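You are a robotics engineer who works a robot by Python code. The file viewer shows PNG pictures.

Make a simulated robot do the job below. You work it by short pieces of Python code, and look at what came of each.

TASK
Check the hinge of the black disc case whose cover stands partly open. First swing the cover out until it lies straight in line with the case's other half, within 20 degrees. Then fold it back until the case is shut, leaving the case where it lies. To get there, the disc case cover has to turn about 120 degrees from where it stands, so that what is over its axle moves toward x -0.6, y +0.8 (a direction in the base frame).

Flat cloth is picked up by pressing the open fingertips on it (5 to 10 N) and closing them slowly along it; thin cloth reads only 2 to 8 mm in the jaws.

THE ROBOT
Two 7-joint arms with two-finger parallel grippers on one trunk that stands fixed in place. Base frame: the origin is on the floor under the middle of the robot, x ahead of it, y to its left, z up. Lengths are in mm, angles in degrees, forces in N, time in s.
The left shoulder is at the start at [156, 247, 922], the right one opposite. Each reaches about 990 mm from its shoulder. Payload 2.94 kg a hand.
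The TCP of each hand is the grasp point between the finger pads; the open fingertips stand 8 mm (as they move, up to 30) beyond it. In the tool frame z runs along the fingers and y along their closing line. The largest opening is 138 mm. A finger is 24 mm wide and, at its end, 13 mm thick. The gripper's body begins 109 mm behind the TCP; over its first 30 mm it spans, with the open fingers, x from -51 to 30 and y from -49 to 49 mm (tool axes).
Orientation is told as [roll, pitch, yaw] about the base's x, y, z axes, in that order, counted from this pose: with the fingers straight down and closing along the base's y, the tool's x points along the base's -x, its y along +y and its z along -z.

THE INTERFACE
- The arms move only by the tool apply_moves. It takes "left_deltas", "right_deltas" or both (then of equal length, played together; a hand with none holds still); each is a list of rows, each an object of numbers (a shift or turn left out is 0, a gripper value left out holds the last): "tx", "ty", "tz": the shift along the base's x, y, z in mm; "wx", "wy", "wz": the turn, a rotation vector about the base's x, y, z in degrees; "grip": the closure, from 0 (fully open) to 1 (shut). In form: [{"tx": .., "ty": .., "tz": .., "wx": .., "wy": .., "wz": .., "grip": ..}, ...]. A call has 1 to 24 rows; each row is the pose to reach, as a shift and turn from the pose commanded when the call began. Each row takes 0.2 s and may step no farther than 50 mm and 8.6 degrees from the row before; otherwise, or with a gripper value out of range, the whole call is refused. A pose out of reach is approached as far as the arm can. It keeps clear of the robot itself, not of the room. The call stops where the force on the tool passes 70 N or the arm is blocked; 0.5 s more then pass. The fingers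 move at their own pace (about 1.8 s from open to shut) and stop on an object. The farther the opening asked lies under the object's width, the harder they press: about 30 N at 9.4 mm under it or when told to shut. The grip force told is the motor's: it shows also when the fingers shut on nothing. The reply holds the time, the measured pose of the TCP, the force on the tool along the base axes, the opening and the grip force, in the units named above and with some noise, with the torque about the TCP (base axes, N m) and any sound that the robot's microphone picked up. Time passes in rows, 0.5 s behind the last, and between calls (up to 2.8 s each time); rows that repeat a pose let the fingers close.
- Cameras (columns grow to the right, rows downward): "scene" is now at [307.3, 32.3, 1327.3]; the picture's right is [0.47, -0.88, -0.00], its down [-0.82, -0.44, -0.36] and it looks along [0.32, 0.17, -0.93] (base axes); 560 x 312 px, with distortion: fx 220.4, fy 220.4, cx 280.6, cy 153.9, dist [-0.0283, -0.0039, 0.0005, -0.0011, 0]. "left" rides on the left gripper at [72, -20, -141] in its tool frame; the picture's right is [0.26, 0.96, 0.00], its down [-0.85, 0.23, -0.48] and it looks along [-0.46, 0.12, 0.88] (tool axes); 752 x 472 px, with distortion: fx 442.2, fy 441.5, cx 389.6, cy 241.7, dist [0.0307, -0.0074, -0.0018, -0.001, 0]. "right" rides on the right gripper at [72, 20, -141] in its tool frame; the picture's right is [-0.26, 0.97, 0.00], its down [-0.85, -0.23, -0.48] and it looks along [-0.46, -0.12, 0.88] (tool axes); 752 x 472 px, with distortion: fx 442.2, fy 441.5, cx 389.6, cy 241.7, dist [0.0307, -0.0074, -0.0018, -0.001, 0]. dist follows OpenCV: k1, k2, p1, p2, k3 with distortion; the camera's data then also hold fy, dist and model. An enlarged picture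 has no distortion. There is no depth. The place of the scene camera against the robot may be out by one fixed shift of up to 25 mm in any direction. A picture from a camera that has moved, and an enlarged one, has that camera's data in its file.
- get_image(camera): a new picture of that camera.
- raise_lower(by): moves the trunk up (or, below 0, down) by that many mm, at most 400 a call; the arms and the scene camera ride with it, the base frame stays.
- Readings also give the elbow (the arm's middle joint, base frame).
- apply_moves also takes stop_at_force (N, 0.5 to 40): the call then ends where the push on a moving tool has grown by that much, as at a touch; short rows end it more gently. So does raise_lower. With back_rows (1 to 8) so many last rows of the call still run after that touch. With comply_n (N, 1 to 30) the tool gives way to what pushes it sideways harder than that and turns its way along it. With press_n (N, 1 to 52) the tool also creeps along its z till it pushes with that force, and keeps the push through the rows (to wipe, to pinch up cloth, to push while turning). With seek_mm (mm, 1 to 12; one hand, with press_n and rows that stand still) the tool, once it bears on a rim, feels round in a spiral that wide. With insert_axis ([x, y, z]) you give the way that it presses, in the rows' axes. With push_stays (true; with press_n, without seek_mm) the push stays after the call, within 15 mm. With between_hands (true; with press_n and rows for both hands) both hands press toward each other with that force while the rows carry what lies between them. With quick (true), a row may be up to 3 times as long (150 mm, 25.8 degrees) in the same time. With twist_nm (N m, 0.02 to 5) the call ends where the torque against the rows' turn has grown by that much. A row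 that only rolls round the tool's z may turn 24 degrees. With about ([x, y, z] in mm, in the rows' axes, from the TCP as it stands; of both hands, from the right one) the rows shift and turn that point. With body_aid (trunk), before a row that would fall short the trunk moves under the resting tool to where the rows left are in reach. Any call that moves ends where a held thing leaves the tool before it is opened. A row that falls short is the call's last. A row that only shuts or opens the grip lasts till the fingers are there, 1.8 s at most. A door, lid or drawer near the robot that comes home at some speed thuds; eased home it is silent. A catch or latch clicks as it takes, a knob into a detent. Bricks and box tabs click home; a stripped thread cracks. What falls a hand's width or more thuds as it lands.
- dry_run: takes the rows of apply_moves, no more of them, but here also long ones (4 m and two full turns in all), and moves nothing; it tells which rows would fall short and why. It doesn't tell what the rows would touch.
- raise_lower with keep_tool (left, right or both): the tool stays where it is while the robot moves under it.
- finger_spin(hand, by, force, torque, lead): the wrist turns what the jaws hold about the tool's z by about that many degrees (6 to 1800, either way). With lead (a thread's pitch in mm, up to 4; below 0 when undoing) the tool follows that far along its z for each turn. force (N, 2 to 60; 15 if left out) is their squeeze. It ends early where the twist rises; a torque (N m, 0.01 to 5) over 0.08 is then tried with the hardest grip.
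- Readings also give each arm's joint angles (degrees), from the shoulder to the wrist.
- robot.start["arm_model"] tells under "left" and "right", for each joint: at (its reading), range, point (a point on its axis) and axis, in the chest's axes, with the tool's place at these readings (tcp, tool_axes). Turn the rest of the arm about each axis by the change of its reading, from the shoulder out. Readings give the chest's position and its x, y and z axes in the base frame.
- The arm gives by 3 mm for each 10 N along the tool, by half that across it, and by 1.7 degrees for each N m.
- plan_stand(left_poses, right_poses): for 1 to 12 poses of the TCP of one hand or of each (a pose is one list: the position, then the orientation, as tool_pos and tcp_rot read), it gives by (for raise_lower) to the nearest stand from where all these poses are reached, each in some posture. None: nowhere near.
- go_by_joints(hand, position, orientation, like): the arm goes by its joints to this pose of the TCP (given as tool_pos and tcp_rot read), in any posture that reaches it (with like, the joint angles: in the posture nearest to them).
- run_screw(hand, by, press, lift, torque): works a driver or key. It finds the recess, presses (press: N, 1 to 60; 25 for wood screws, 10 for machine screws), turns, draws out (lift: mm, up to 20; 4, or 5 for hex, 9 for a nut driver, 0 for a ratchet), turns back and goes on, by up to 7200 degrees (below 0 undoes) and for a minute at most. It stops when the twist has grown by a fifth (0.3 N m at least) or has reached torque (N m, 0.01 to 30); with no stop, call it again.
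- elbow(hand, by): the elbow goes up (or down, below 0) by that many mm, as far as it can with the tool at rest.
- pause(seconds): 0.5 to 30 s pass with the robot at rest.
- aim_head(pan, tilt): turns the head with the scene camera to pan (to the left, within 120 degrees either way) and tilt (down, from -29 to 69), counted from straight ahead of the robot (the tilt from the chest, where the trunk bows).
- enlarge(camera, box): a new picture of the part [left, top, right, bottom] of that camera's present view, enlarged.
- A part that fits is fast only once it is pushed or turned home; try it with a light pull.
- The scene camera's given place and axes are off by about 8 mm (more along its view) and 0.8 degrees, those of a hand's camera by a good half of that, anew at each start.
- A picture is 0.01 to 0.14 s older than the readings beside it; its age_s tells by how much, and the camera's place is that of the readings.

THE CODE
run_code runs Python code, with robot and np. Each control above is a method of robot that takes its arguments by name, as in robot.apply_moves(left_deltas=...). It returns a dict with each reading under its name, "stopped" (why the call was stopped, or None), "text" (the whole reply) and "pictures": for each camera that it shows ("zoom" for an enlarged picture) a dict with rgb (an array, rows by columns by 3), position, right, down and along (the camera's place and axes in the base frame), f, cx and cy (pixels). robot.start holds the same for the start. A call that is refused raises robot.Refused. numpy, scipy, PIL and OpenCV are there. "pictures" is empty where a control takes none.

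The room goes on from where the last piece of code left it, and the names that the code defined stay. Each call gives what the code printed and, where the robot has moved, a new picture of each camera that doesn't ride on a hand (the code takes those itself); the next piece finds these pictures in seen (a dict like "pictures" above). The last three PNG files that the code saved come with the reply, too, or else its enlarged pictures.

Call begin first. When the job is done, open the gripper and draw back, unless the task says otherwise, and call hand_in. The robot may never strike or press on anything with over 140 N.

Request:
begin()

```text
The code runs in /workdir/runs/start0.
time: 0.0
left_tool_pos: [478.9, 173.3, 556.2]
left_tcp_rot: [0.0, 0.0, -0.1]
left_force: [-0.1, 0.7, -0.2]
left_wrist_torque: [0.0, -0.02, 0.03]
left_grip_width: 137.8
left_finger_force: 0.0
left_joint angles: [43.7, 46.9, -38.3, 142.5, 57.8, -115.1, 80.5]
left_elbow: [333.6, 473.5, 683.8]
right_tool_pos: [463.4, -214.8, 517.5]
right_tcp_rot: [0.0, 0.0, 0.0]
right_force: [0.1, -0.2, 0.0]
right_wrist_torque: [0.0, -0.02, 0.0]
right_grip_width: 138.0
right_finger_force: 0.1
right_joint angles: [30.7, 44.8, -32.2, 142.1, 47.6, -115.1, 68.7]
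right_elbow: [265.8, -481.4, 651.5]
trunk travel left (down, up): [-99.0, 635.0]
chest position: [122.7, -0.4, 928.2]
chest axes: [[0.9412, 0.0, -0.3378], [0.0, 1.0, 0.0], [0.3378, 0.0, 0.9412]]
head pan, tilt: [28.0, 68.8]
at 0 s; pictures: scene
```

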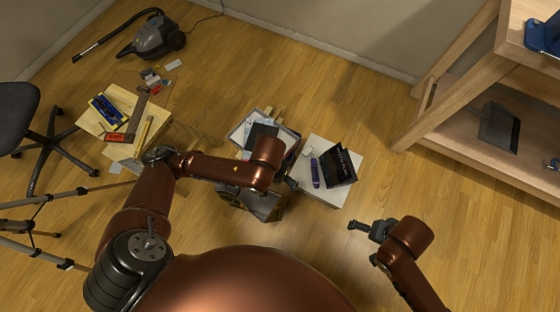

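```python
from PIL import Image
r=robot.enlarge(camera="scene", box=[270,110,390,220])
print(r['text'])
Image.fromarray(r['pictures']['zoom']['rgb']).save('z.png')
for c in ['left','right']:
    r=robot.get_image(camera=c)
    p=r['pictures'][c]
    print({k:v for k,v in p.items() if k!='rgb'})
    Image.fromarray(p['rgb']).save(c+'.png')
print(robot.start['text'])
print(robot.start.keys())
print(robot.start['arm_model'])
```

```text
2.80 times; it has an f, cx and cy of its own
{'position': array([407.4, 154.1, 698.6]), 'right': array([-2.640e-01,  9.645e-01,  4.000e-04]), 'down': array([0.848 , 0.2319, 0.4766]), 'along': array([ 0.4596,  0.1262, -0.8791]), 'f': 442.2, 'cx': 389.6, 'cy': 241.7, 'fy': 441.5, 'dist': array([ 0.0307, -0.0074, -0.0018, -0.001 ,  0.    ]), 'model': 'radial', 'age_s': 0.104}
{'position': array([ 391. , -193.7,  660.3]), 'right': array([2.619e-01, 9.651e-01, 5.000e-04]), 'down': array([ 0.8489, -0.2305,  0.4757]), 'along': array([ 0.4593, -0.1242, -0.8795]), 'f': 442.2, 'cx': 389.6, 'cy': 241.7, 'fy': 441.5, 'dist': array([ 0.0307, -0.0074, -0.0018, -0.001 ,  0.    ]), 'model': 'radial', 'age_s': 0.1}
time: 0.0
left_tool_pos: [478.9, 173.3, 556.2]
left_tcp_rot: [0.0, 0.0, -0.1]
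left_force: [-0.1, 0.7, -0.2]
left_wrist_torque: [0.0, -0.02, 0.03]
left_grip_width: 137.8
left_finger_force: 0.0
left_joint angles: [43.7, 46.9, -38.3, 142.5, 57.8, -115.1, 80.5]
left_elbow: [333.6, 473.5, 683.8]
right_tool_pos: [463.4, -214.8, 517.5]
right_tcp_rot: [0.0, 0.0, 0.0]
right_force: [0.1, -0.2, 0.0]
right_wrist_torque: [0.0, -0.02, 0.0]
right_grip_width: 138.0
right_finger_force: 0.1
right_joint angles: [30.7, 44.8, -32.2, 142.1, 47.6, -115.1, 68.7]
right_elbow: [265.8, -481.4, 651.5]
trunk travel left (down, up): [-99.0, 635.0]
chest position: [122.7, -0.4, 928.2]
chest axes: [[0.9412, 0.0, -0.3378], [0.0, 1.0, 0.0], [0.3378, 0.0, 0.9412]]
head pan, tilt: [28.0, 68.8]
dict_keys(['stopped', 'text', 'time', 'left_tool_pos', 'left_tcp_rot', 'left_force', 'left_wrist_torque', 'left_grip_width', 'left_finger_force', 'left_joint angles', 'left_elbow', 'right_tool_pos', 'right_tcp_rot', 'right_force', 'right_wrist_torque', 'right_grip_width', 'right_finger_force', 'right_joint angles', 'right_elbow', 'trunk travel left (down, up)', 'chest position', 'chest axes', 'head pan, tilt', 'pictures', 'arm_model'])
{'left': {'at': [43.75, 46.85, -38.34, 142.48, 57.84, -115.06, 80.51], 'range': [[-66.0, 170.0], [-23.0, 147.0], [-147.0, 147.0], [2.0, 144.0], [-164.0, 164.0], [-115.0, 115.0], [-172.0, 172.0]], 'point': [[19.6, 175.0, 0.0], [34.7, 247.1, 5.8], [102.2, 321.0, -45.1], [284.4, 474.3, -159.2], [315.3, 372.8, -114.6], [375.6, 173.7, 12.8], [394.1, 173.7, -39.0]], 'axis': [[0.0001, -0.9553, -0.2955], [0.7221, -0.2043, 0.6609], [-0.601, -0.6583, 0.4532], [-0.1794, -0.4415, -0.8792], [0.0024, 0.8935, -0.4491], [-0.9283, -0.165, -0.3332], [-0.3378, -0.0001, 0.9412]], 'slides': [False, False, False, False, False, False, False], 'tcp': [462.4, 173.7, -229.1], 'tool_axes':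 [[-0.9412, -0.0001, -0.3378], [-0.0002, 1.0, 0.0001], [0.3378, 0.0001, -0.9412]]}, 'right': {'at': [30.73, 44.78, -32.19, 142.08, 47.64, -115.08, 68.65], 'range': [[-66.0, 170.0], [-23.0, 147.0], [-147.0, 147.0], [2.0, 144.0], [-164.0, 164.0], [-115.0, 115.0], [-172.0, 172.0]], 'point': [[19.6, -174.9, 0.0], [30.8, -248.0, 2.9], [81.7, -322.9, -63.4], [227.5, -481.5, -216.0], [276.1, -388.3, -169.3], [372.7, -213.8, -28.8], [391.3, -213.8, -80.6]], 'axis': [[-0.0001, -0.9553, 0.2955], [-0.8594, -0.151, -0.4886], [0.4532, -0.6676, -0.5907], [0.2573, -0.5365, 0.8037], [0.167, 0.8439, 0.5099], [0.8767, -0.3637, 0.3149], [0.3378, -0.0004, -0.9412]], 'slides': [False, False, False, False, False, False, False], 'tcp': [459.6, -213.9, -270.7], 'tool_axes': [[-0.9412, -0.0003, -0.3378], [-0.0002, 1.0, -0.0005], [0.3378, -0.0004, -0.9412]]}}
at 0 s; pictures: z.png, left.png, right.png
```

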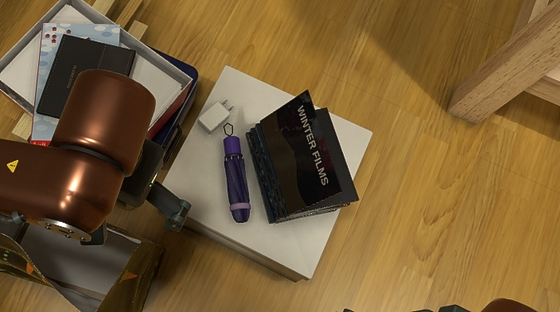

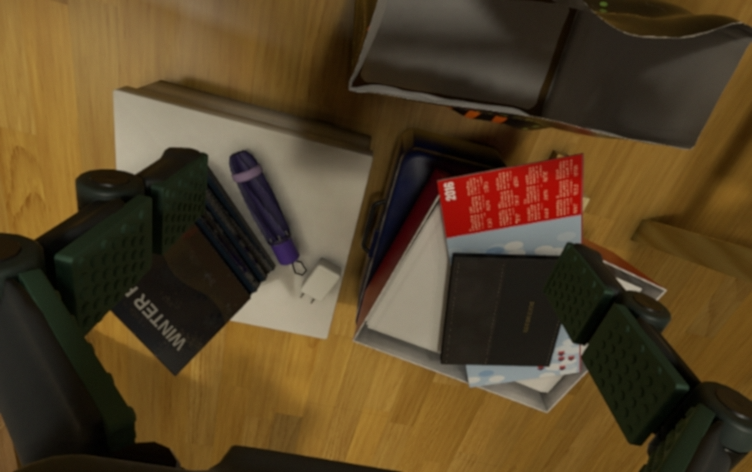

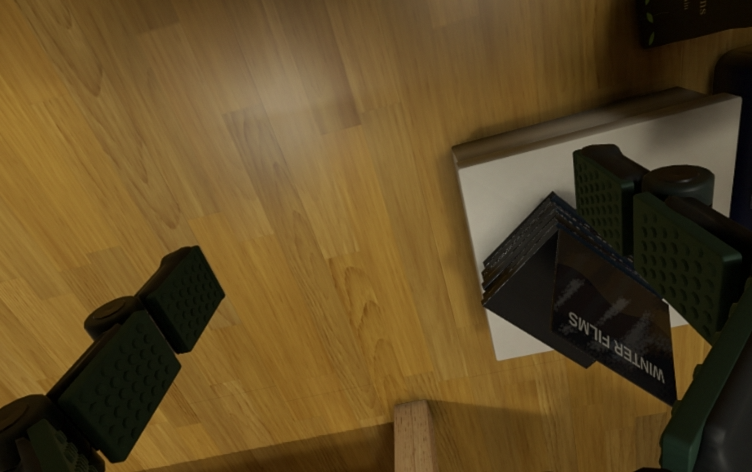

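```python
def sv(p,n): Image.fromarray(p['rgb']).save(n)
r=robot.enlarge(camera="scene", box=[305,130,375,200])
Z1=r['pictures']['zoom'];sv(Z1,'z1.png')
print({k:v for k,v in Z1.items() if k!='rgb'},Z1['rgb'].shape)
r=robot.enlarge(camera="right", box=[440,150,720,420])
Z2=r['pictures']['zoom'];sv(Z2,'z2.png')
print({k:v for k,v in Z2.items() if k!='rgb'},Z2['rgb'].shape)
r=robot.enlarge(camera="left", box=[90,120,370,390])
Z3=r['pictures']['zoom'];sv(Z3,'z3.png')
print({k:v for k,v in Z3.items() if k!='rgb'})
```

```text
{'position': array([ 307.3,   32.3, 1327.3]), 'right': array([ 4.691e-01, -8.832e-01, -2.000e-04]), 'down': array([-0.8233, -0.4372, -0.362 ]), 'along': array([ 0.3196,  0.17  , -0.9322]), 'f': 974.2, 'cx': 15.6, 'cy': 106.5, 'age_s': 0.106} (312, 560, 3)
{'position': array([ 391. , -193.7,  660.3]), 'right': array([2.619e-01, 9.651e-01, 5.000e-04]), 'down': array([ 0.8489, -0.2305,  0.4757]), 'along': array([ 0.4593, -0.1242, -0.8795]), 'f': 773.3, 'cx': 80.0, 'cy': 160.0, 'age_s': 0.1} (472, 752, 3)
{'position': array([407.4, 154.1, 698.6]), 'right': array([-2.640e-01,  9.645e-01,  4.000e-04]), 'down': array([0.848 , 0.2319, 0.4766]), 'along': array([ 0.4596,  0.1262, -0.8791]), 'f': 773.1, 'cx': 651.3, 'cy': 212.2, 'age_s': 0.104}
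at 0 s; pictures: z1.png, z2.png, z3.png
```

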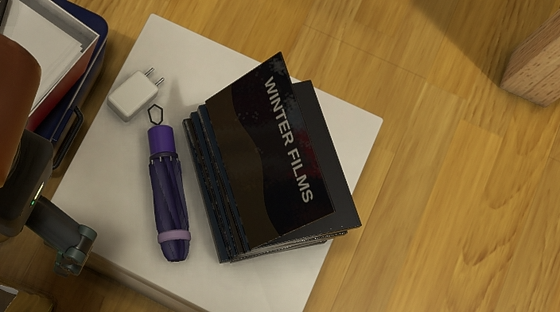

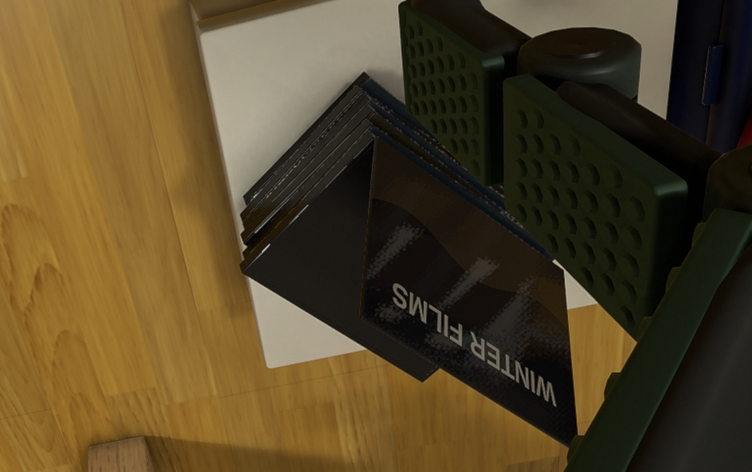

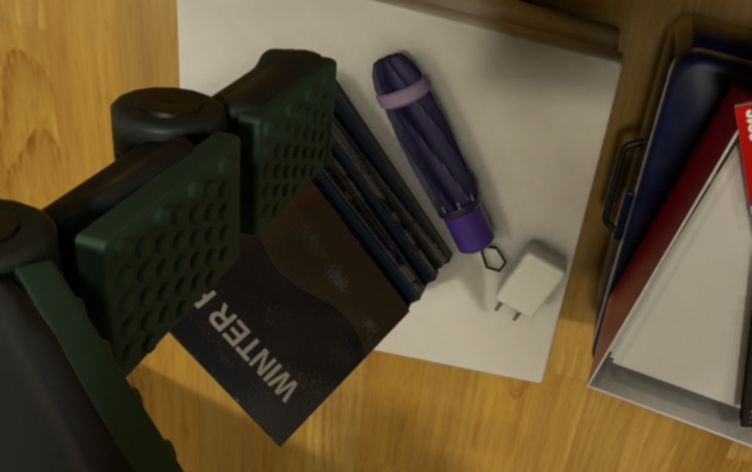

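```python
import cv2
def ray(p,uv):
    u,v=uv
    if 'dist' in p and p['dist'] is not None:
        K=np.array([[p['f'],0,p['cx']],[0,p.get('fy',p['f']),p['cy']],[0,0,1.]])
        x,y=cv2.undistortPoints(np.array([[[u,v]]],float),K,np.array(p['dist'],float))[0,0]
    else:
        x,y=(u-p['cx'])/p['f'],(v-p['cy'])/p['f']
    d=np.array(p['along'])+x*np.array(p['right'])+y*np.array(p['down'])
    return np.array(p['position'],float),d/np.linalg.norm(d)
def tri(*obs):
    A=np.zeros((3,3));b=np.zeros(3);rs=[]
    for p,uv in obs:
        o,d=ray(p,uv);M=np.eye(3)-np.outer(d,d);A+=M;b+=M@o;rs.append((o,M))
    X=np.linalg.solve(A,b)
    return X,[round(float(np.linalg.norm(M@(X-o))),1) for o,M in rs]
def onz(p,uv,z):
    o,d=ray(p,uv);return o+d*(z-o[2])/d[2]
def proj(p,X):
    X=np.atleast_2d(np.array(X,float))-np.array(p['position'])
    c=np.stack([X@np.array(p['right']),X@np.array(p['down']),X@np.array(p['along'])],1)
    if 'dist' in p:
        K=np.array([[p['f'],0,p['cx']],[0,p.get('fy',p['f']),p['cy']],[0,0,1.]])
        return cv2.projectPoints(c,np.zeros(3),np.zeros(3),K,np.array(p['dist'],float))[0][:,0]
    return np.stack([p['cx']+p['f']*c[:,0]/c[:,2],p['cy']+p['f']*c[:,1]/c[:,2]],1)
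np.set_printoptions(precision=1,suppress=True)
print('A',tri((Z1,(280,51)),(Z2,(575,447)),(Z3,(281,445))))
print('B',tri((Z1,(334,211)),(Z2,(361,315))))
print('H1',tri((Z1,(248,250)),(Z2,(376,135))))
print('H2',tri((Z1,(205,104)),(Z2,(563,267)),(Z3,(410,305))))
print('F1',tri((Z1,(361,226)),(Z2,(241,270))))
print('F2',tri((Z1,(310,81)),(Z2,(423,381))))
print('tableFR',tri((Z1,(383,119)),(Z2,(268,367))))
print('tableFL',tri((Z1,(152,14)),(Z3,(541,381))))
print('umb',tri((Z1,(175,258)),(Z3,(388,57))),tri((Z1,(160,128)),(Z3,(478,247))))
```

```text
A (array([856.3,   0.8, 310.7]), [18.4, 7.5, 12.4])
B (array([ 689.4, -127.6,  346.3]), [9.1, 9.1])
H1 (array([642.5, -79.6, 246.6]), [5.7, 5.7])
H2 (array([804. ,  50.7, 201.4]), [19.2, 6.9, 14.9])
F1 (array([ 730.4, -178.6,  236.7]), [10.3, 10.3])
F2 (array([875.2, -61.7, 228.6]), [9.7, 9.7])
tableFR (array([ 912.4, -169.8,  146.9]), [11.7, 11.7])
tableFL (array([963.4, 171.2,  62.4]), [15.3, 15.3])
umb (array([667.2, -21.6,  18.6]), [5.1, 5.1]) (array([813. ,  83.7,  62.5]), [13.2, 13.2])
at 0 s; pictures: none, as the robot has not moved
```

```python
from scipy.spatial.transform import Rotation as Rot
R0=np.diag([-1.,1,-1])
def rpy2R(rpy): return Rot.from_euler('xyz',rpy,degrees=True).as_matrix()@R0
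def R2rpy(R): return Rot.from_matrix(R@R0.T).as_euler('xyz',degrees=True)
S=dict(robot.start)
CMD={h:[np.array(S[h+'_tool_pos'],float),rpy2R(S[h+'_tcp_rot'])] for h in ['left','right']}
def upd(r):
    global S
    S.update({k:v for k,v in r.items()})
    return r
def pose(h): return np.array(S[h+'_tool_pos'],float),rpy2R(S[h+'_tcp_rot'])
def show(h=None):
    for k in ([h] if h else ['left','right']):
        print(k,'pos',S[k+'_tool_pos'],'rot',S[k+'_tcp_rot'],'F',S[k+'_force'],'T',S[k+'_wrist_torque'],'w',S[k+'_grip_width'],'ff',S[k+'_finger_force'],'q',S[k+'_joint angles'],'elb',S[k+'_elbow'])
    print('stopped',S.get('stopped'))
def row(dp,dw,g=None):
    d=dict(tx=float(dp[0]),ty=float(dp[1]),tz=float(dp[2]),wx=float(dw[0]),wy=float(dw[1]),wz=float(dw[2]))
    if g is not None:d['grip']=float(g)
    return d
def rows_to(h,p=None,R=None,g=None,step=35,astep=7,nmin=1):
    p0,Ra=pose(h)
    dp=np.zeros(3) if p is None else np.array(p,float)-p0
    dw=np.zeros(3) if R is None else Rot.from_matrix(R@Ra.T).as_rotvec(degrees=True)
    n=max(nmin,int(np.ceil(np.linalg.norm(dp)/step)),int(np.ceil(np.linalg.norm(dw)/astep)))
    return [row(dp*i/n,dw*i/n,g) for i in range(1,n+1)]
def goto(h,p=None,R=None,g=None,step=35,astep=7,nmin=1,**kw):
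    for it in range(6):
        rs=rows_to(h,p,R,g,step,astep,nmin)
        last=len(rs)<=24
        r=upd(robot.apply_moves(**{h+'_deltas':rs[:24]},**kw))
        if r['stopped']: print('STOP',r['stopped']);break
        if last:break
    return r
def shot(c,name=None):
    p=robot.get_image(camera=c)['pictures'][c]
    if name: sv(p,name)
    return p
def zoom(c,box,name=None):
    p=robot.enlarge(camera=c,box=[int(b) for b in box])['pictures']['zoom']
    if name: sv(p,name)
    return p
print(robot.dry_run(right_deltas=rows_to('right',[620,-60,500]))['text'])
print(robot.plan_stand(right_poses=[[780,-130,240,0,0,37]],left_poses=[[650,90,230,0,0,37],[760,-60,380,0,0,37]]))
```

```text
every row is in reach
{'stopped': None, 'text': 'by: None', 'by': None, 'pictures': {}}
at 0 s; pictures: scene
```

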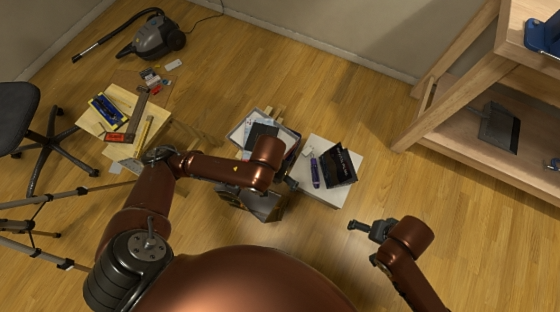

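```python
goto('right',[600,-60,520]);show()
P1=shot('right','p1.png')
goto('right',[660,-190,520],rpy2R([0,0,37]));show('right')
P2=shot('right','p2.png')
```

```text
left pos [479.2, 173.1, 556.0] rot [0.0, 0.0, -0.1] F [1.0, -0.1, -0.5] T [0.02, 0.03, -0.01] w 137.8 ff 0.0 q [43.7, 46.8, -38.4, 142.3, 57.7, -115.0, 80.4] elb [333.6, 473.5, 683.8]
right pos [598.8, -59.1, 518.8] rot [-0.3, 0.1, 0.0] F [-0.1, 0.0, 0.4] T [0.0, 0.02, -0.02] w 138.0 ff 0.2 q [68.0, 38.2, -58.5, 113.9, 60.9, -99.4, 81.4] elb [455.2, -383.1, 736.5]
stopped None
right pos [661.2, -188.7, 523.0] rot [0.3, -0.2, 37.0] F [-0.1, -0.9, -0.3] T [-0.02, -0.02, 0.01] w 138.0 ff 0.0 q [68.8, 54.2, -57.7, 109.3, 68.7, -89.1, 29.2] elb [436.3, -470.1, 795.1]
stopped None
at 4 s; pictures: scene, p1.png, p2.png
```

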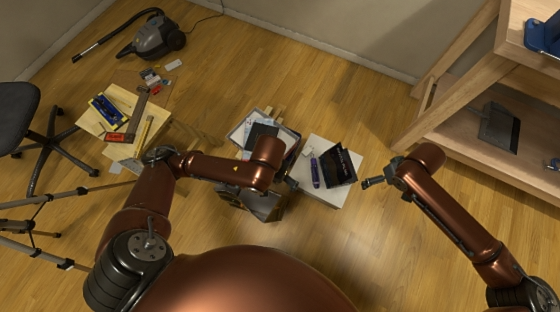

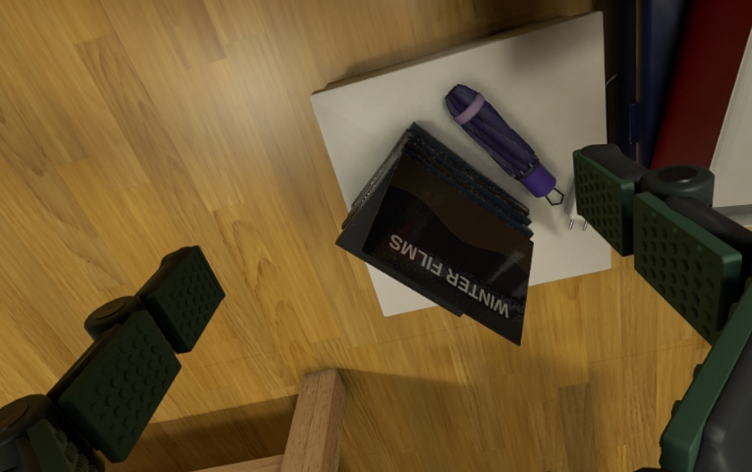

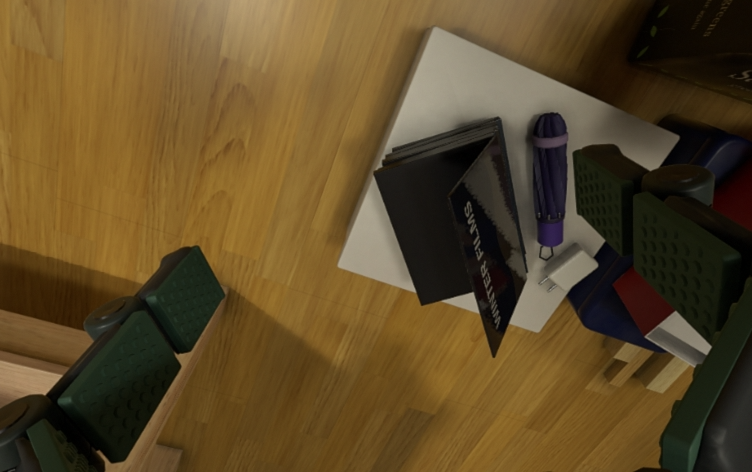

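```python
Q2=zoom('right',[340,100,620,370],'q2.png')
print('A',tri((Z2,(575,447)),(P1,(520,345)),(P2,(494,357))))
print('B',tri((Z2,(361,315)),(P1,(362,249)),(P2,(448,195))))
print('H1',tri((Z2,(376,135)),(P1,(403,152)),(P2,(495,136))))
print('H2',tri((Z2,(563,267)),(P1,(533,240)),(P2,(526,279))))
print('F1',tri((Z2,(241,270)),(P1,(335,242)),(P2,(374,173))))
print('F2',tri((Z2,(423,381)),(P1,(461,316)),(P2,(421,305))))
print('tFR',tri((Z2,(268,367)),(P1,(385,316)),(P2,(338,266))))
print('tNR',tri((Z2,(200,30)),(P1,(311,96)),(P2,(434,27))))
print('tNL',tri((P1,(602,12)),(P2,(679,137))))
print('tFL',tri((P1,(611,268)),(P2,(538,332))))
print('umb',tri((P1,(455,88)),(P2,(550,114))),tri((P1,(548,191)),(P2,(550,245))))
```

```text
A (array([853. ,   6.8, 316.8]), [1.0, 0.6, 0.9])
B (array([ 706. , -115. ,  318.4]), [0.8, 0.8, 0.3])
H1 (array([665.6, -63.5, 198.9]), [0.2, 0.6, 0.7])
H2 (array([809.6,  58.2, 200.2]), [0.7, 1.8, 1.6])
F1 (array([ 750.3, -168.4,  200.5]), [0.5, 1.0, 1.0])
F2 (array([898.3, -45.9, 198.1]), [0.9, 0.8, 0.6])
tFR (array([ 928.9, -158. ,  121.3]), [0.7, 0.3, 0.6])
tNR (array([ 596.7, -157.1,  110.1]), [0.8, 0.8, 0.7])
tNL (array([597.4, 177.3, 115.9]), [0.1, 0.1])
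tFL (array([930.6, 175.5, 119.2]), [0.6, 0.6])
umb (array([630.1,   8.8, 126.6]), [0.4, 0.4]) (array([779.1,  95.9, 140.8]), [0.4, 0.4])
at 4 s; pictures: q2.png
```

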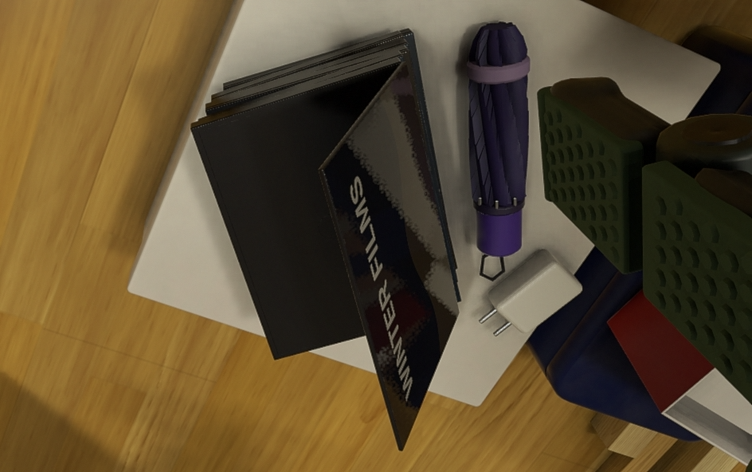

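```python
L0=shot('left')
goto('right',[600,-300,540],rpy2R([0,0,20]))
goto('left',[560,60,560]);show()
L1=shot('left','l1.png')
goto('left',[540,260,580],rpy2R([0,10,0]));show('left')
L2=shot('left','l2.png')
```

```text
left pos [556.7, 57.5, 558.4] rot [0.1, 0.1, 0.0] F [0.4, -0.1, -0.2] T [-0.03, 0.02, 0.03] w 137.8 ff 0.1 q [72.1, 42.4, -60.9, 124.3, 66.7, -100.3, 90.7] elb [466.5, 399.5, 768.4]
right pos [600.7, -300.9, 538.6] rot [0.0, 0.2, 19.9] F [0.5, -0.2, 0.2] T [-0.02, -0.01, 0.01] w 138.0 ff 0.1 q [57.8, 71.8, -50.9, 122.1, 71.9, -84.9, 41.5] elb [352.7, -556.3, 836.4]
stopped None
left pos [543.7, 262.6, 584.6] rot [-0.4, 9.8, -0.3] F [0.4, 0.6, -0.2] T [-0.02, -0.03, -0.02] w 137.8 ff 0.0 q [61.8, 71.0, -47.4, 128.0, 85.7, -95.0, 68.2] elb [368.4, 548.7, 846.0]
stopped None
at 8 s; pictures: scene, l1.png, l2.png
```

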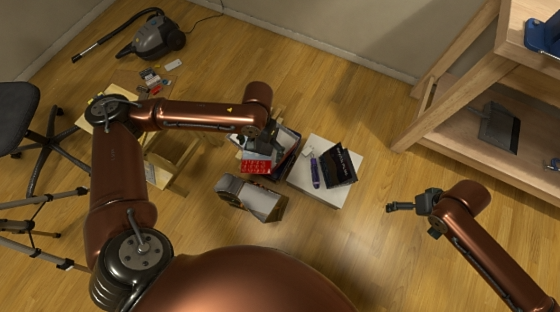

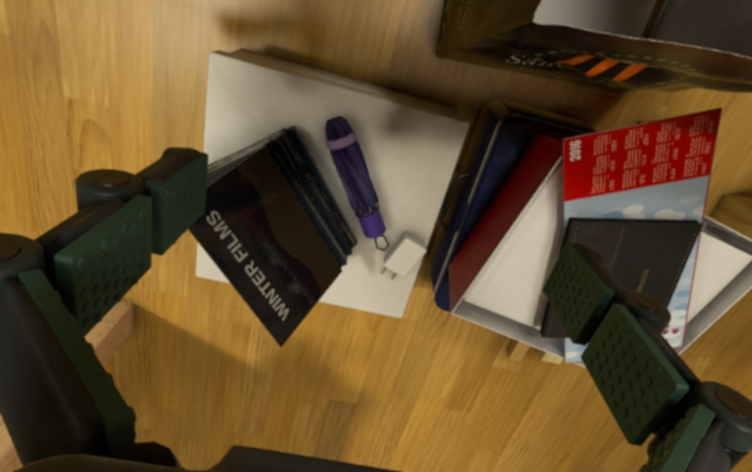

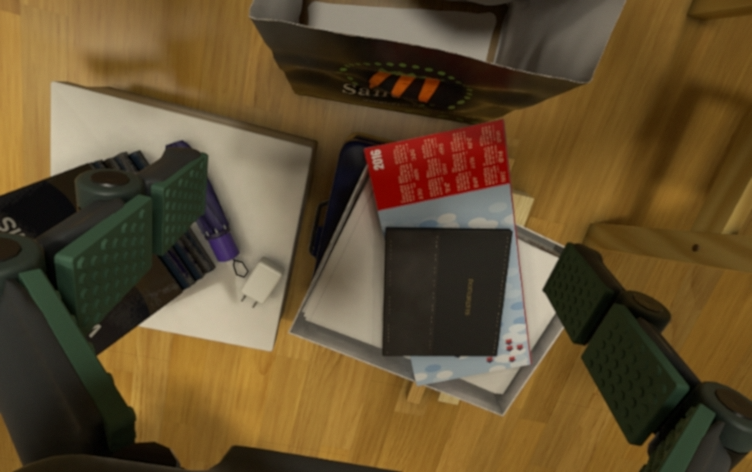

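```python
print('cal NL',tri((L0,(438,180)),(L1,(564,139)),(L2,(364,149))))
print('cal NR',tri((L0,(583,153)),(L1,(721,108)),(L2,(504,120))))
print('box corner',tri((L0,(354,341)),(L1,(451,313)),(L2,(290,333))))
print('book',tri((L0,(452,253)),(L1,(569,217)),(L2,(385,227))))
print('bag',tri((L0,(349,89)),(L2,(250,17))),tri((L0,(697,146)),(L2,(590,82))))
print('A',tri((L0,(176,375)),(L1,(281,346))))
print('H2',tri((L0,(250,294)),(L1,(341,268))))
print('tNL',tri((L0,(372,156)),(L1,(469,123)),(L2,(313,147))))
print('tFL',tri((L0,(327,338)),(L1,(402,317)),(L2,(272,350))))
print('charger',tri((L0,(320,280)),(L1,(405,255)),(L2,(261,281))))
```

```text
cal NL (array([558.8, 250.8, 238.9]), [0.5, 0.7, 0.2])
cal NR (array([490.3, 392. , 235.3]), [1.0, 1.2, 0.6])
box corner (array([811.3, 214.3, 231.6]), [1.6, 1.0, 1.1])
book (array([639.6, 295.1, 242.6]), [1.2, 1.2, 0.6])
bag (array([471.1, 140.8, 351. ]), [0.7, 0.7]) (array([443.9, 422.5, 341.1]), [1.0, 1.0])
A (array([862. ,  10.2, 299.5]), [0.3, 0.3])
H2 (array([812.3,  60. , 180.3]), [0.2, 0.2])
tNL (array([593.3, 181.4, 101.3]), [2.3, 0.6, 2.4])
tFL (array([928.8, 184.5, 103.4]), [1.3, 0.9, 1.5])
charger (array([799.3, 150.5, 126. ]), [0.5, 0.3, 0.3])
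at 8 s; pictures: none, as the robot has not moved
```

```python
r=upd(robot.raise_lower(by=-99,keep_tool='both'));print(r['text'])
```

```text
time: 10.1
left_tool_pos: [555.9, 263.3, 577.4]
left_tcp_rot: [0.2, 10.9, -0.1]
left_force: [-3.3, -1.4, -0.3]
left_wrist_torque: [0.14, -0.36, -0.04]
left_grip_width: 137.8
left_finger_force: 0.0
left_joint angles: [72.3, 86.9, -31.0, 146.2, 105.0, -97.2, 79.2]
left_elbow: [382.9, 580.7, 827.9]
right_tool_pos: [609.3, -299.6, 531.4]
right_tcp_rot: [0.1, 1.2, 20.1]
right_force: [0.5, 0.0, 0.8]
right_wrist_torque: [-0.01, -0.11, -0.02]
right_grip_width: 138.0
right_finger_force: 0.1
right_joint angles: [63.9, 90.6, -35.1, 143.2, 86.6, -87.2, 50.8]
right_elbow: [355.0, -593.4, 826.8]
trunk travel left (down, up): [0.0, 734.0]
chest position: [228.0, -0.2, 826.5]
chest axes: [[0.8458, 0.0001, -0.5336], [0.0, 1.0, 0.0001], [0.5336, -0.0001, 0.8458]]
head pan, tilt: [28.0, 68.8]
the left hand was carried 10.0 mm aside
at 10 s; pictures: scene
```

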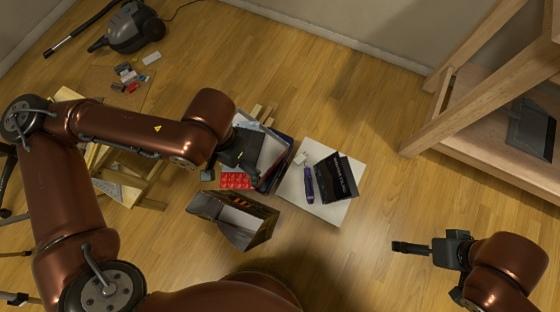

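```python
goto('left',[660,190,520],rpy2R([0,0,0]));show()
r=upd(robot.aim_head(pan=0,tilt=35));
AM=robot.start['arm_model']
def fk(h,q):
    m=AM[h];Rc=np.array(S['chest axes']).T;pc=np.array(S['chest position'])
    T=np.eye(4);pts=[]
    for i in range(7):
        p=np.array(m['point'][i]);ax=np.array(m['axis'][i]);ax=ax/np.linalg.norm(ax)
        pts.append(T[:3,:3]@p+T[:3,3])
        R=Rot.from_rotvec(ax*np.radians(q[i]-m['at'][i])).as_matrix()
        Ti=np.eye(4);Ti[:3,:3]=R;Ti[:3,3]=p-R@p
        T=T@Ti
    tcp=T[:3,:3]@np.array(m['tcp'])+T[:3,3]
    Rt=T[:3,:3]@np.array(m['tool_axes']).T
    return Rc@tcp+pc,Rc@Rt,np.array(pts)@Rc.T+pc
for h in ['left','right']:
    p,R,pts=fk(h,S[h+'_joint angles']);print(h,p,R2rpy(R),S[h+'_tool_pos']);print(pts)
def ps(h,p,rpy):
    return robot.plan_stand(**{h+'_poses':[list(map(float,p))+list(map(float,rpy))]})['by']
for rpy in ([0,0,40],[0,-20,40],[20,-20,40],[35,-20,40],[45,-20,40]):
    R=rpy2R(rpy);print('R',rpy,R[:,2]*100,ps('right',np.array([757,-130,199])-25*R[:,2],rpy))
for rpy in ([0,0,40],[0,-20,40],[-20,-20,40],[-35,-20,40],[-45,-20,40]):
    R=rpy2R(rpy);print('L',rpy,R[:,2]*100,ps('left',np.array([646,70,199]),rpy),ps('left',np.array([790,-90,230]),rpy))
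```

```text
left pos [650.5, 189.7, 527.2] rot [-0.3, -0.6, -0.1] F [-0.5, -0.1, 1.0] T [0.01, -0.03, -0.02] w 137.8 ff 0.1 q [76.7, 69.9, -42.0, 143.8, 80.1, -100.7, 87.0] elb [452.6, 527.5, 757.8]
right pos [609.2, -302.3, 539.5] rot [2.0, 4.0, 20.1] F [0.8, -0.1, 1.0] T [0.01, 0.03, 0.0] w 138.0 ff 0.0 q [52.6, 89.8, -18.0, 145.6, 91.6, -92.2, 50.6] elb [335.8, -600.6, 816.4]
stopped None
left [650.6 191.2 526.9] [-0.3 -1.   0.2] [649.8, 190.0, 526.7]
[[280.4 174.9 814.7]
 [306.9 243.9 815.7]
 [367.2 334.4 787.8]
 [534.2 528.  722. ]
 [570.4 420.  737.9]
 [646.3 192.7 783.8]
 [647.1 192.4 728.8]]
right [ 609.3 -303.2  537. ] [ 2.7  4.3 20.1] [609.7, -303.4, 537.0]
[[ 280.4 -175.   814.6]
 [ 298.9 -246.6  811.3]
 [ 327.  -355.1  805.5]
 [ 423.3 -600.5  791.2]
 [ 490.5 -507.1  792.5]
 [ 631.3 -307.9  793.1]
 [ 626.6 -306.9  738.3]]
R [0, 0, 40] [   0.    0. -100.] 0.0
R [0, -20, 40] [ 26.2  22.  -94. ] 0.0
R [20, -20, 40] [  2.6  46.9 -88.3] 0.0
R [35, -20, 40] [-15.4  61.9 -77. ] None
R [45, -20, 40] [-26.9  69.7 -66.4] None
L [0, 0, 40] [   0.    0. -100.] 0.0 None
L [0, -20, 40] [ 26.2  22.  -94. ] 0.0 None
L [-20, -20, 40] [ 46.6  -5.5 -88.3] 0.0 0.0
L [-35, -20, 40] [ 58.3 -25.9 -77. ] 0.0 0.0
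L [-45, -20, 40] [ 64.  -38.6 -66.4] 0.0 0.0
at 14 s; pictures: scene
```

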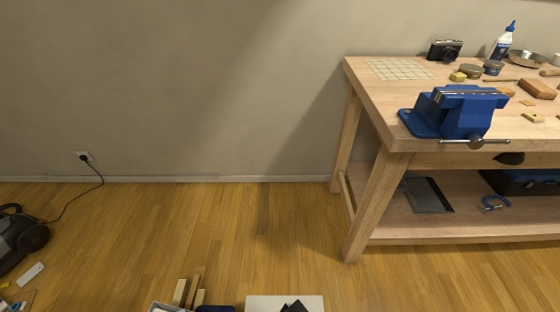

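```python
r=upd(robot.aim_head(pan=0,tilt=66))
print('bench leg',tri((P1,(331,369)),(P2,(226,288))),onz(P1,(331,369),0))
goto('right',[690,-220,420],rpy2R([15,-20,40]));show('right')
P3=shot('right','p3.png')
Q3=zoom('right',[250,0,650,330],'q3.png')
```

```text
bench leg (array([1096.2, -312. ,   28.8]), [2.0, 2.0]) [1119.5 -324.5    0. ]
right pos [681.4, -216.8, 421.7] rot [12.7, -23.8, 39.2] F [0.3, 0.1, 0.1] T [-0.01, 0.0, -0.04] w 138.0 ff 0.0 q [45.5, 81.3, -35.8, 136.2, 64.5, -54.2, 22.7] elb [329.6, -593.5, 743.4]
stopped None
at 17 s; pictures: scene, p3.png, q3.png
```

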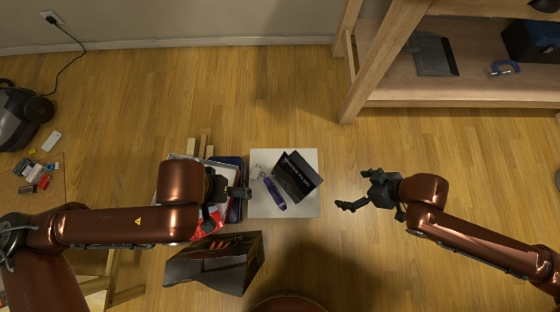

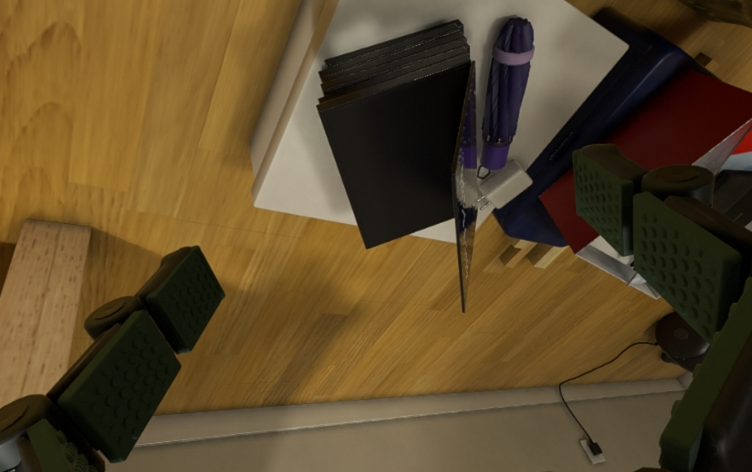

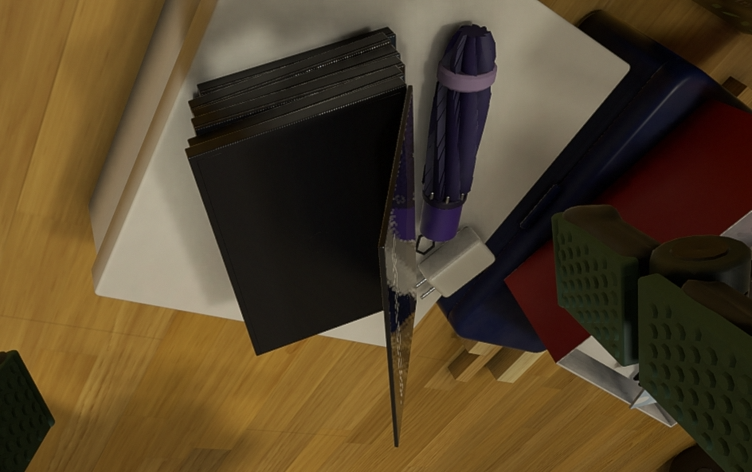

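```python
Q4=zoom('right',[300,0,500,126],'q4.png')
print('A',tri((P3,(464,311)),(P1,(520,345)),(P2,(494,357))))
print('F1',tri((Q3,(187,158)),(P1,(335,242)),(P2,(374,173))))
print('F2',tri((Q3,(257,355)),(P1,(461,316)),(P2,(421,305))))
print('H1',tri((Q3,(410,87)),(P1,(403,152)),(P2,(495,136))))
r=upd(robot.apply_moves(right_deltas=[{'grip':1}],left_deltas=[{'grip':1}]));show()
P4=shot('right','p4.png');L4=shot('left','l4.png')
```

```text
A (array([849.7,   5.9, 320.7]), [1.1, 0.3, 1.0])
F1 (array([ 749.5, -167.8,  202.9]), [0.5, 1.3, 0.8])
F2 (array([895. , -46. , 201.9]), [1.1, 0.9, 1.9])
H1 (array([664.1, -64. , 205.3]), [1.0, 0.9, 1.7])
left pos [649.3, 190.3, 527.6] rot [-0.2, -1.1, -0.2] F [0.5, 0.3, -0.6] T [0.01, 0.03, -0.01] w 0.1 ff 18.1 q [76.7, 70.2, -41.6, 144.8, 79.8, -101.0, 87.5] elb [451.2, 526.6, 757.4]
right pos [681.7, -216.8, 421.4] rot [12.6, -23.6, 39.1] F [-0.5, -0.2, 0.7] T [-0.01, 0.01, -0.02] w 0.0 ff 22.9 q [45.7, 81.3, -35.9, 136.2, 64.5, -54.4, 22.9] elb [329.6, -593.5, 743.4]
stopped None
at 20 s; pictures: scene, q4.png, p4.png, l4.png
```

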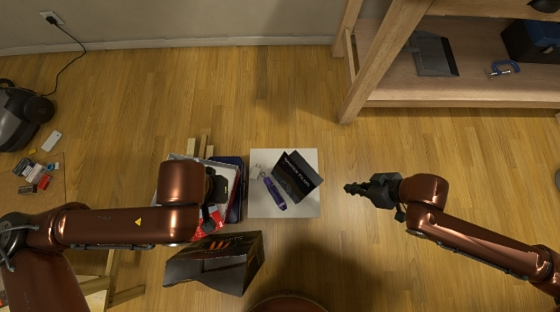

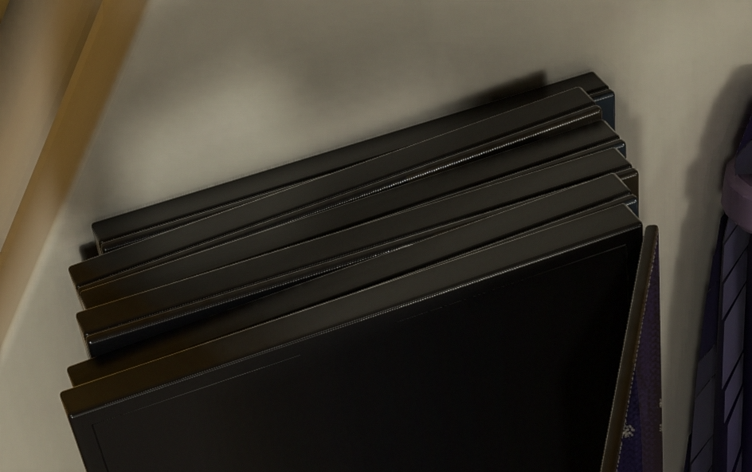

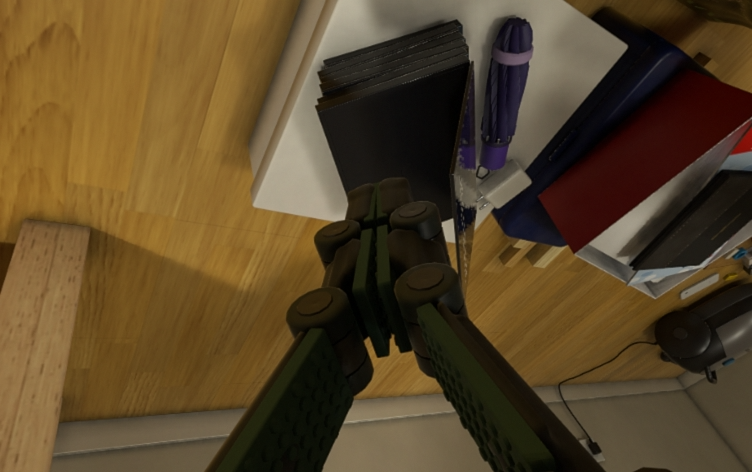

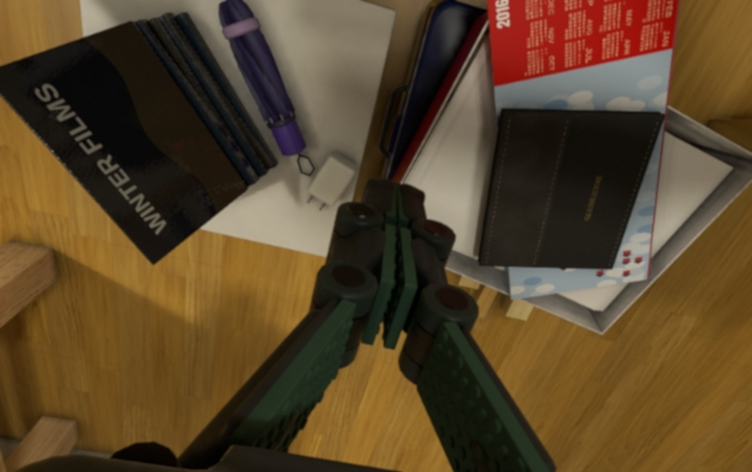

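```python
def tool_pt(h,p,uv,xt=12):
    o,d=ray(p,uv);t,R=pose(h);o=R.T@(o-t);d=R.T@d
    return o+d*(xt-o[0])/d[0]
print(tool_pt('right',P4,(377,184)),tool_pt('left',L4,(397,184)))
for uv in [(288,315),(463,285),(315,240),(440,215)]: print(uv,tool_pt('right',P4,uv,14))
from scipy.optimize import least_squares
def ik(h,p,R,q0=None,w=0.02):
    q0=np.array(S[h+'_joint angles'] if q0 is None else q0,float)
    rg=np.array(AM[h]['range']);q0=np.clip(q0,rg[:,0]+.5,rg[:,1]-.5)
    def f(q):
        a,b,_=fk(h,q)
        return np.r_[a-p,3*Rot.from_matrix(b@R.T).as_rotvec(degrees=True),w*(q-q0)]
    s=least_squares(f,q0,bounds=(rg[:,0],rg[:,1]))
    return s.x,np.linalg.norm(s.fun[:6])
H0=np.array([665.,-63.5,201.]);yaw=39.7
a=np.array([np.cos(np.radians(yaw)),np.sin(np.radians(yaw)),0]);n=np.array([-a[1],a[0],0]);ez=np.array([0,0,1.])
def W(s,nn,z): return H0+s*a+nn*n+z*ez
def C(X): X=np.array(X)-H0; return np.array([X@a,X@n,X[2]])
def Rl(phi,pit):
    # phi: body leans toward +n ; pit: body leans toward -a
    return Rot.from_rotvec(-a*np.radians(phi)).as_matrix()@rpy2R([0,-pit,yaw])
for phi,pit in [(-15,25),(-20,33),(-25,35),(-30,40)]:
    R=Rl(phi,pit);p=W(25,-116,0)-25*R[:,2]
    q,e=ik('right',p,R);print('R',phi,pit,R[:,2]*100,q,round(e,1),ps('right',p,R2rpy(R)))
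q=None
for th,phi,pit in [(61,0,25),(61,5,20),(90,15,15),(135,25,5),(180,37,0)]:
    R=Rl(phi,pit);t=np.radians(th);p=W(105,-130*np.cos(t),130*np.sin(t))-10*R[:,2]
    q,e=ik('left',p,R,q);print('L',th,phi,pit,R[:,2]*100,q,round(e,1),ps('left',p,R2rpy(R)),fk('left',q)[2][[3,5]].ravel())
```

```text
[12.  -2.2 21.1] [12.   0.1 25.2]
(288, 315) [ 14.  -21.5 -56.5]
(463, 285) [ 14.   19.7 -60.1]
(315, 240) [ 14.  -20.6 -19.5]
(440, 215) [ 14.   18.5 -23.2]
R -15 25 [ 17.5  45.  -87.5] [ 52.4  51.9 -50.  101.7  53.  -47.7  15.1] 0.0 0.0
R -20 33 [ 23.6  56.9 -78.8] [ 47.8  52.8 -46.9 100.6  59.2 -37.3   8.7] 0.0 0.0
R -25 35 [ 22.   63.3 -74.2] [ 47.5  52.9 -44.8  98.2  70.5 -35.5   0.7] 0.0 0.0
R -30 40 [ 25.   70.5 -66.3] [ 43.9  50.7 -38.8  95.3  81.6 -34.3 -10.6] 0.0 0.0
L 61 0 25 [ 32.5  27.  -90.6] [ 86.8  18.6 -76.8  87.8  33.1 -99.8 127.9] 0.0 0.0 [ 605.6  225.3  588.9  699.3 -117.   556.7]
L 61 5 20 [ 31.5  15.5 -93.6] [ 84.4  22.5 -74.   92.9  32.6 -95.  128.1] 0.0 0.0 [601.6 255.  583.6 701.8 -86.5 564.6]
L 90 15 15 [ 35.9  -2.7 -93.3] [ 75.1  36.  -71.1 113.4  26.  -89.8 131.7] 0.0 0.0 [566.8 356.5 570.  650.   10.7 580.1]
L 135 25 5 [ 33.6 -26.8 -90.3] [ 58.8  53.  -68.5 124.   18.7 -66.  129.7] 0.0 0.0 [478.6 477.7 577.  597.4 145.9 534. ]
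L 180 37 0 [ 38.4 -46.3 -79.9] [ 41.9  53.3 -63.5 109.4   5.1 -33.9 126.3] 0.0 0.0 [387.3 503.1 552.5 560.1 227.2 414.3]
at 20 s; pictures: scene
```

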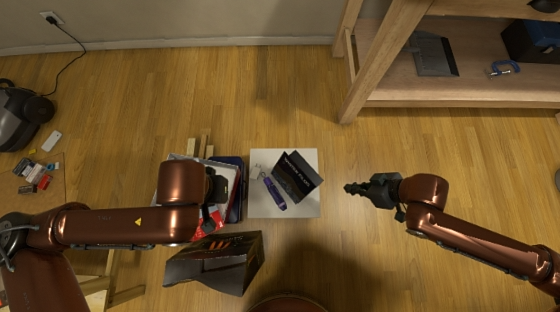

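```python
RR=Rl(-20,30)
cs=np.array([[x,y,24] for x in(-12,12) for y in(-12,12)])
off=(RR@cs.T).T;lowR=off[np.argmin(off[:,2])];print(cs[np.argmin(off[:,2])],lowR)
pR=W(32,-114,0)-lowR;print(pR)
goto('right',W(10,-150,120)-lowR,RR);show('right')
goto('right',pR+[0,0,40],RR,step=20);show('right')
P5=shot('right','p5.png')
Z5=zoom('scene',[240,130,360,230],'z5.png')
```

```text
[ 12 -12  24] [  2.6  -0.6 -29.3]
[ 759.9 -130.2  230.3]
right pos [766.0, -172.4, 349.4] rot [23.2, -28.4, 28.5] F [1.2, 0.1, 0.5] T [-0.01, 0.0, 0.04] w 0.0 ff 22.8 q [51.3, 64.7, -39.5, 115.7, 68.0, -49.1, 15.1] elb [372.1, -540.3, 658.5]
stopped None
right pos [760.5, -128.3, 271.2] rot [22.8, -28.0, 28.7] F [0.1, -0.4, -0.5] T [0.01, 0.0, -0.01] w 0.0 ff 22.7 q [51.1, 53.8, -45.0, 107.3, 58.1, -46.9, 15.1] elb [382.9, -495.6, 599.1]
stopped None
at 24 s; pictures: scene, p5.png, z5.png
```

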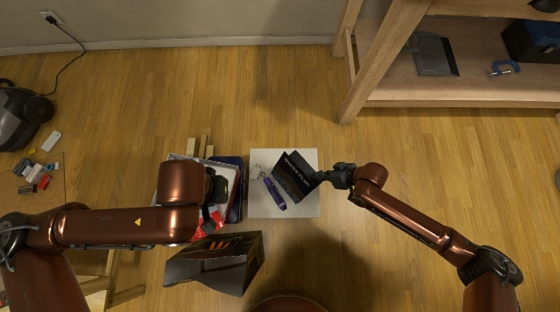

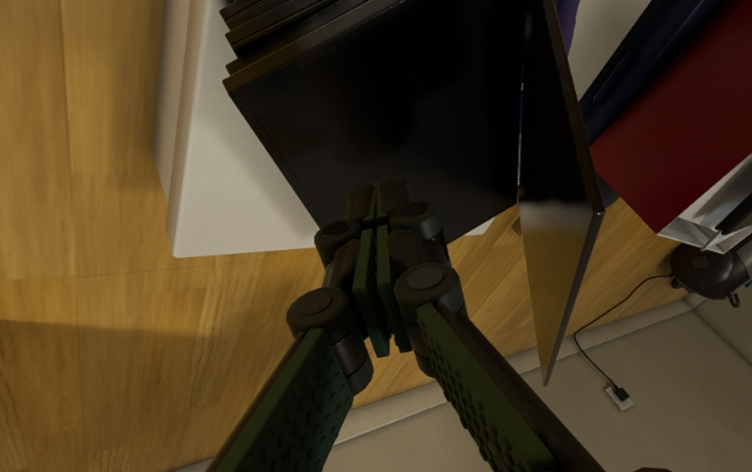

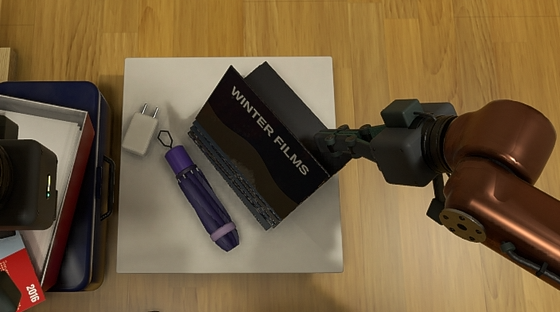

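```python
print('A',tri((P3,(464,311)),(P5,(545,386)),(P1,(520,345))))
print('B',tri((P5,(601,212)),(P1,(362,249)),(P2,(448,195))))
print('F1',tri((Q3,(187,158)),(P5,(228,94)),(P1,(335,242))))
print(C(onz(P5,(228,94),201)),C(onz(P5,(519,203),201)))
robot.pause(seconds=0.5)
r=upd(robot.apply_moves(right_deltas=[row([0,0,-z],[0,0,0]) for z in list(range(5,26,5))+list(range(27,58,2))],stop_at_force=3));show('right')
r=upd(robot.pause(seconds=1));show('right')
p,R=pose('right');print('tip',C(p+R@[12,-12,24]))
P6=shot('right','p6.png')
```

```text
A (array([851.1,   6.8, 318.8]), [1.6, 1.2, 0.8])
B (array([ 705.8, -114.9,  318.1]), [0.2, 0.4, 0.5])
F1 (array([ 749.1, -167.9,  202.9]), [0.9, 0.3, 0.8])
[  -1.  -134.4   -0. ] [186.9   0.7   0. ]
right pos [761.9, -132.0, 230.2] rot [22.7, -27.7, 28.8] F [0.1, 0.6, 1.6] T [0.05, -0.01, 0.0] w 0.0 ff 22.1 q [48.9, 48.6, -42.7, 100.7, 57.8, -46.7, 8.8] elb [374.0, -475.0, 571.0]
stopped stopped in row 15 (right hand): the force on the tool changed by as much as was asked; the commanded pose now lies on the row's line, as far along as the tool got
right pos [760.2, -131.8, 230.3] rot [22.7, -27.7, 28.8] F [-0.3, -0.9, 0.2] T [0.05, 0.03, 0.0] w 0.0 ff 22.8 q [48.7, 48.6, -42.7, 100.9, 57.6, -46.8, 9.0] elb [375.7, -474.6, 569.9]
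stopped None
tip [  31.1 -115.5    0. ]
at 29 s; pictures: scene, p6.png
```

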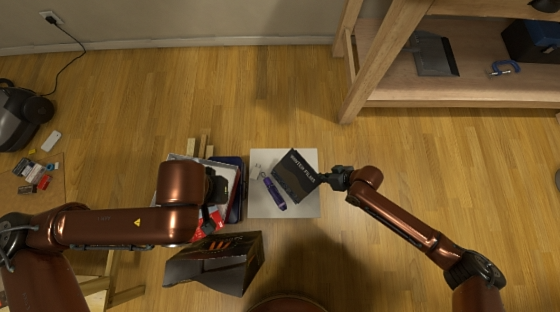

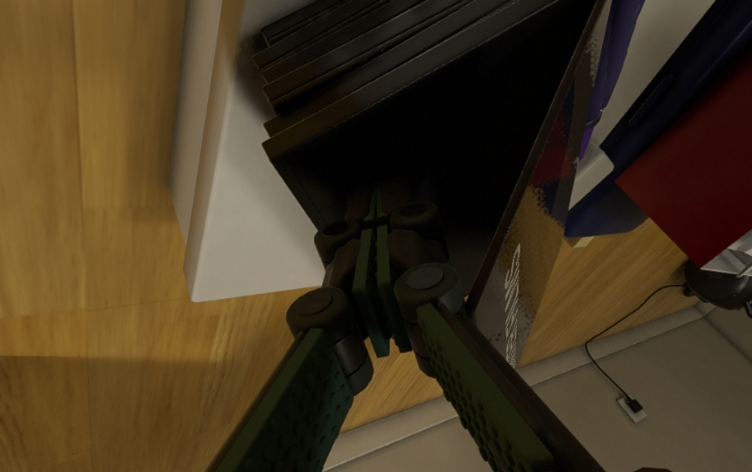

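```python
Z6=zoom('scene',[255,140,355,220],'z6.png')
L6=shot('left','l6.png')
Q6=zoom('right',[330,150,630,400],'q6.png')
print(proj(P6,[W(0,-135*np.cos(np.radians(t)),135*np.sin(np.radians(t))) for t in (61,55,50,45,40,35)]))
print(proj(Z6,[W(0,-135*np.cos(np.radians(t)),135*np.sin(np.radians(t))) for t in (61,55,50,45,40,35)]))
print(proj(Z5,[W(0,-135*np.cos(np.radians(t)),135*np.sin(np.radians(t))) for t in (61,)]))
```

```text
[[770.4 354.2]
 [687.1 353.4]
 [622.1 347.5]
 [562.2 337.5]
 [508.  324.3]
 [459.6 308.3]]
[[297.7 171.4]
 [305.5 165.1]
 [311.3 160.5]
 [316.5 156.5]
 [320.9 153.2]
 [324.5 150.6]]
[[309.5 167.8]]
at 29 s; pictures: z6.png, l6.png, q6.png
```

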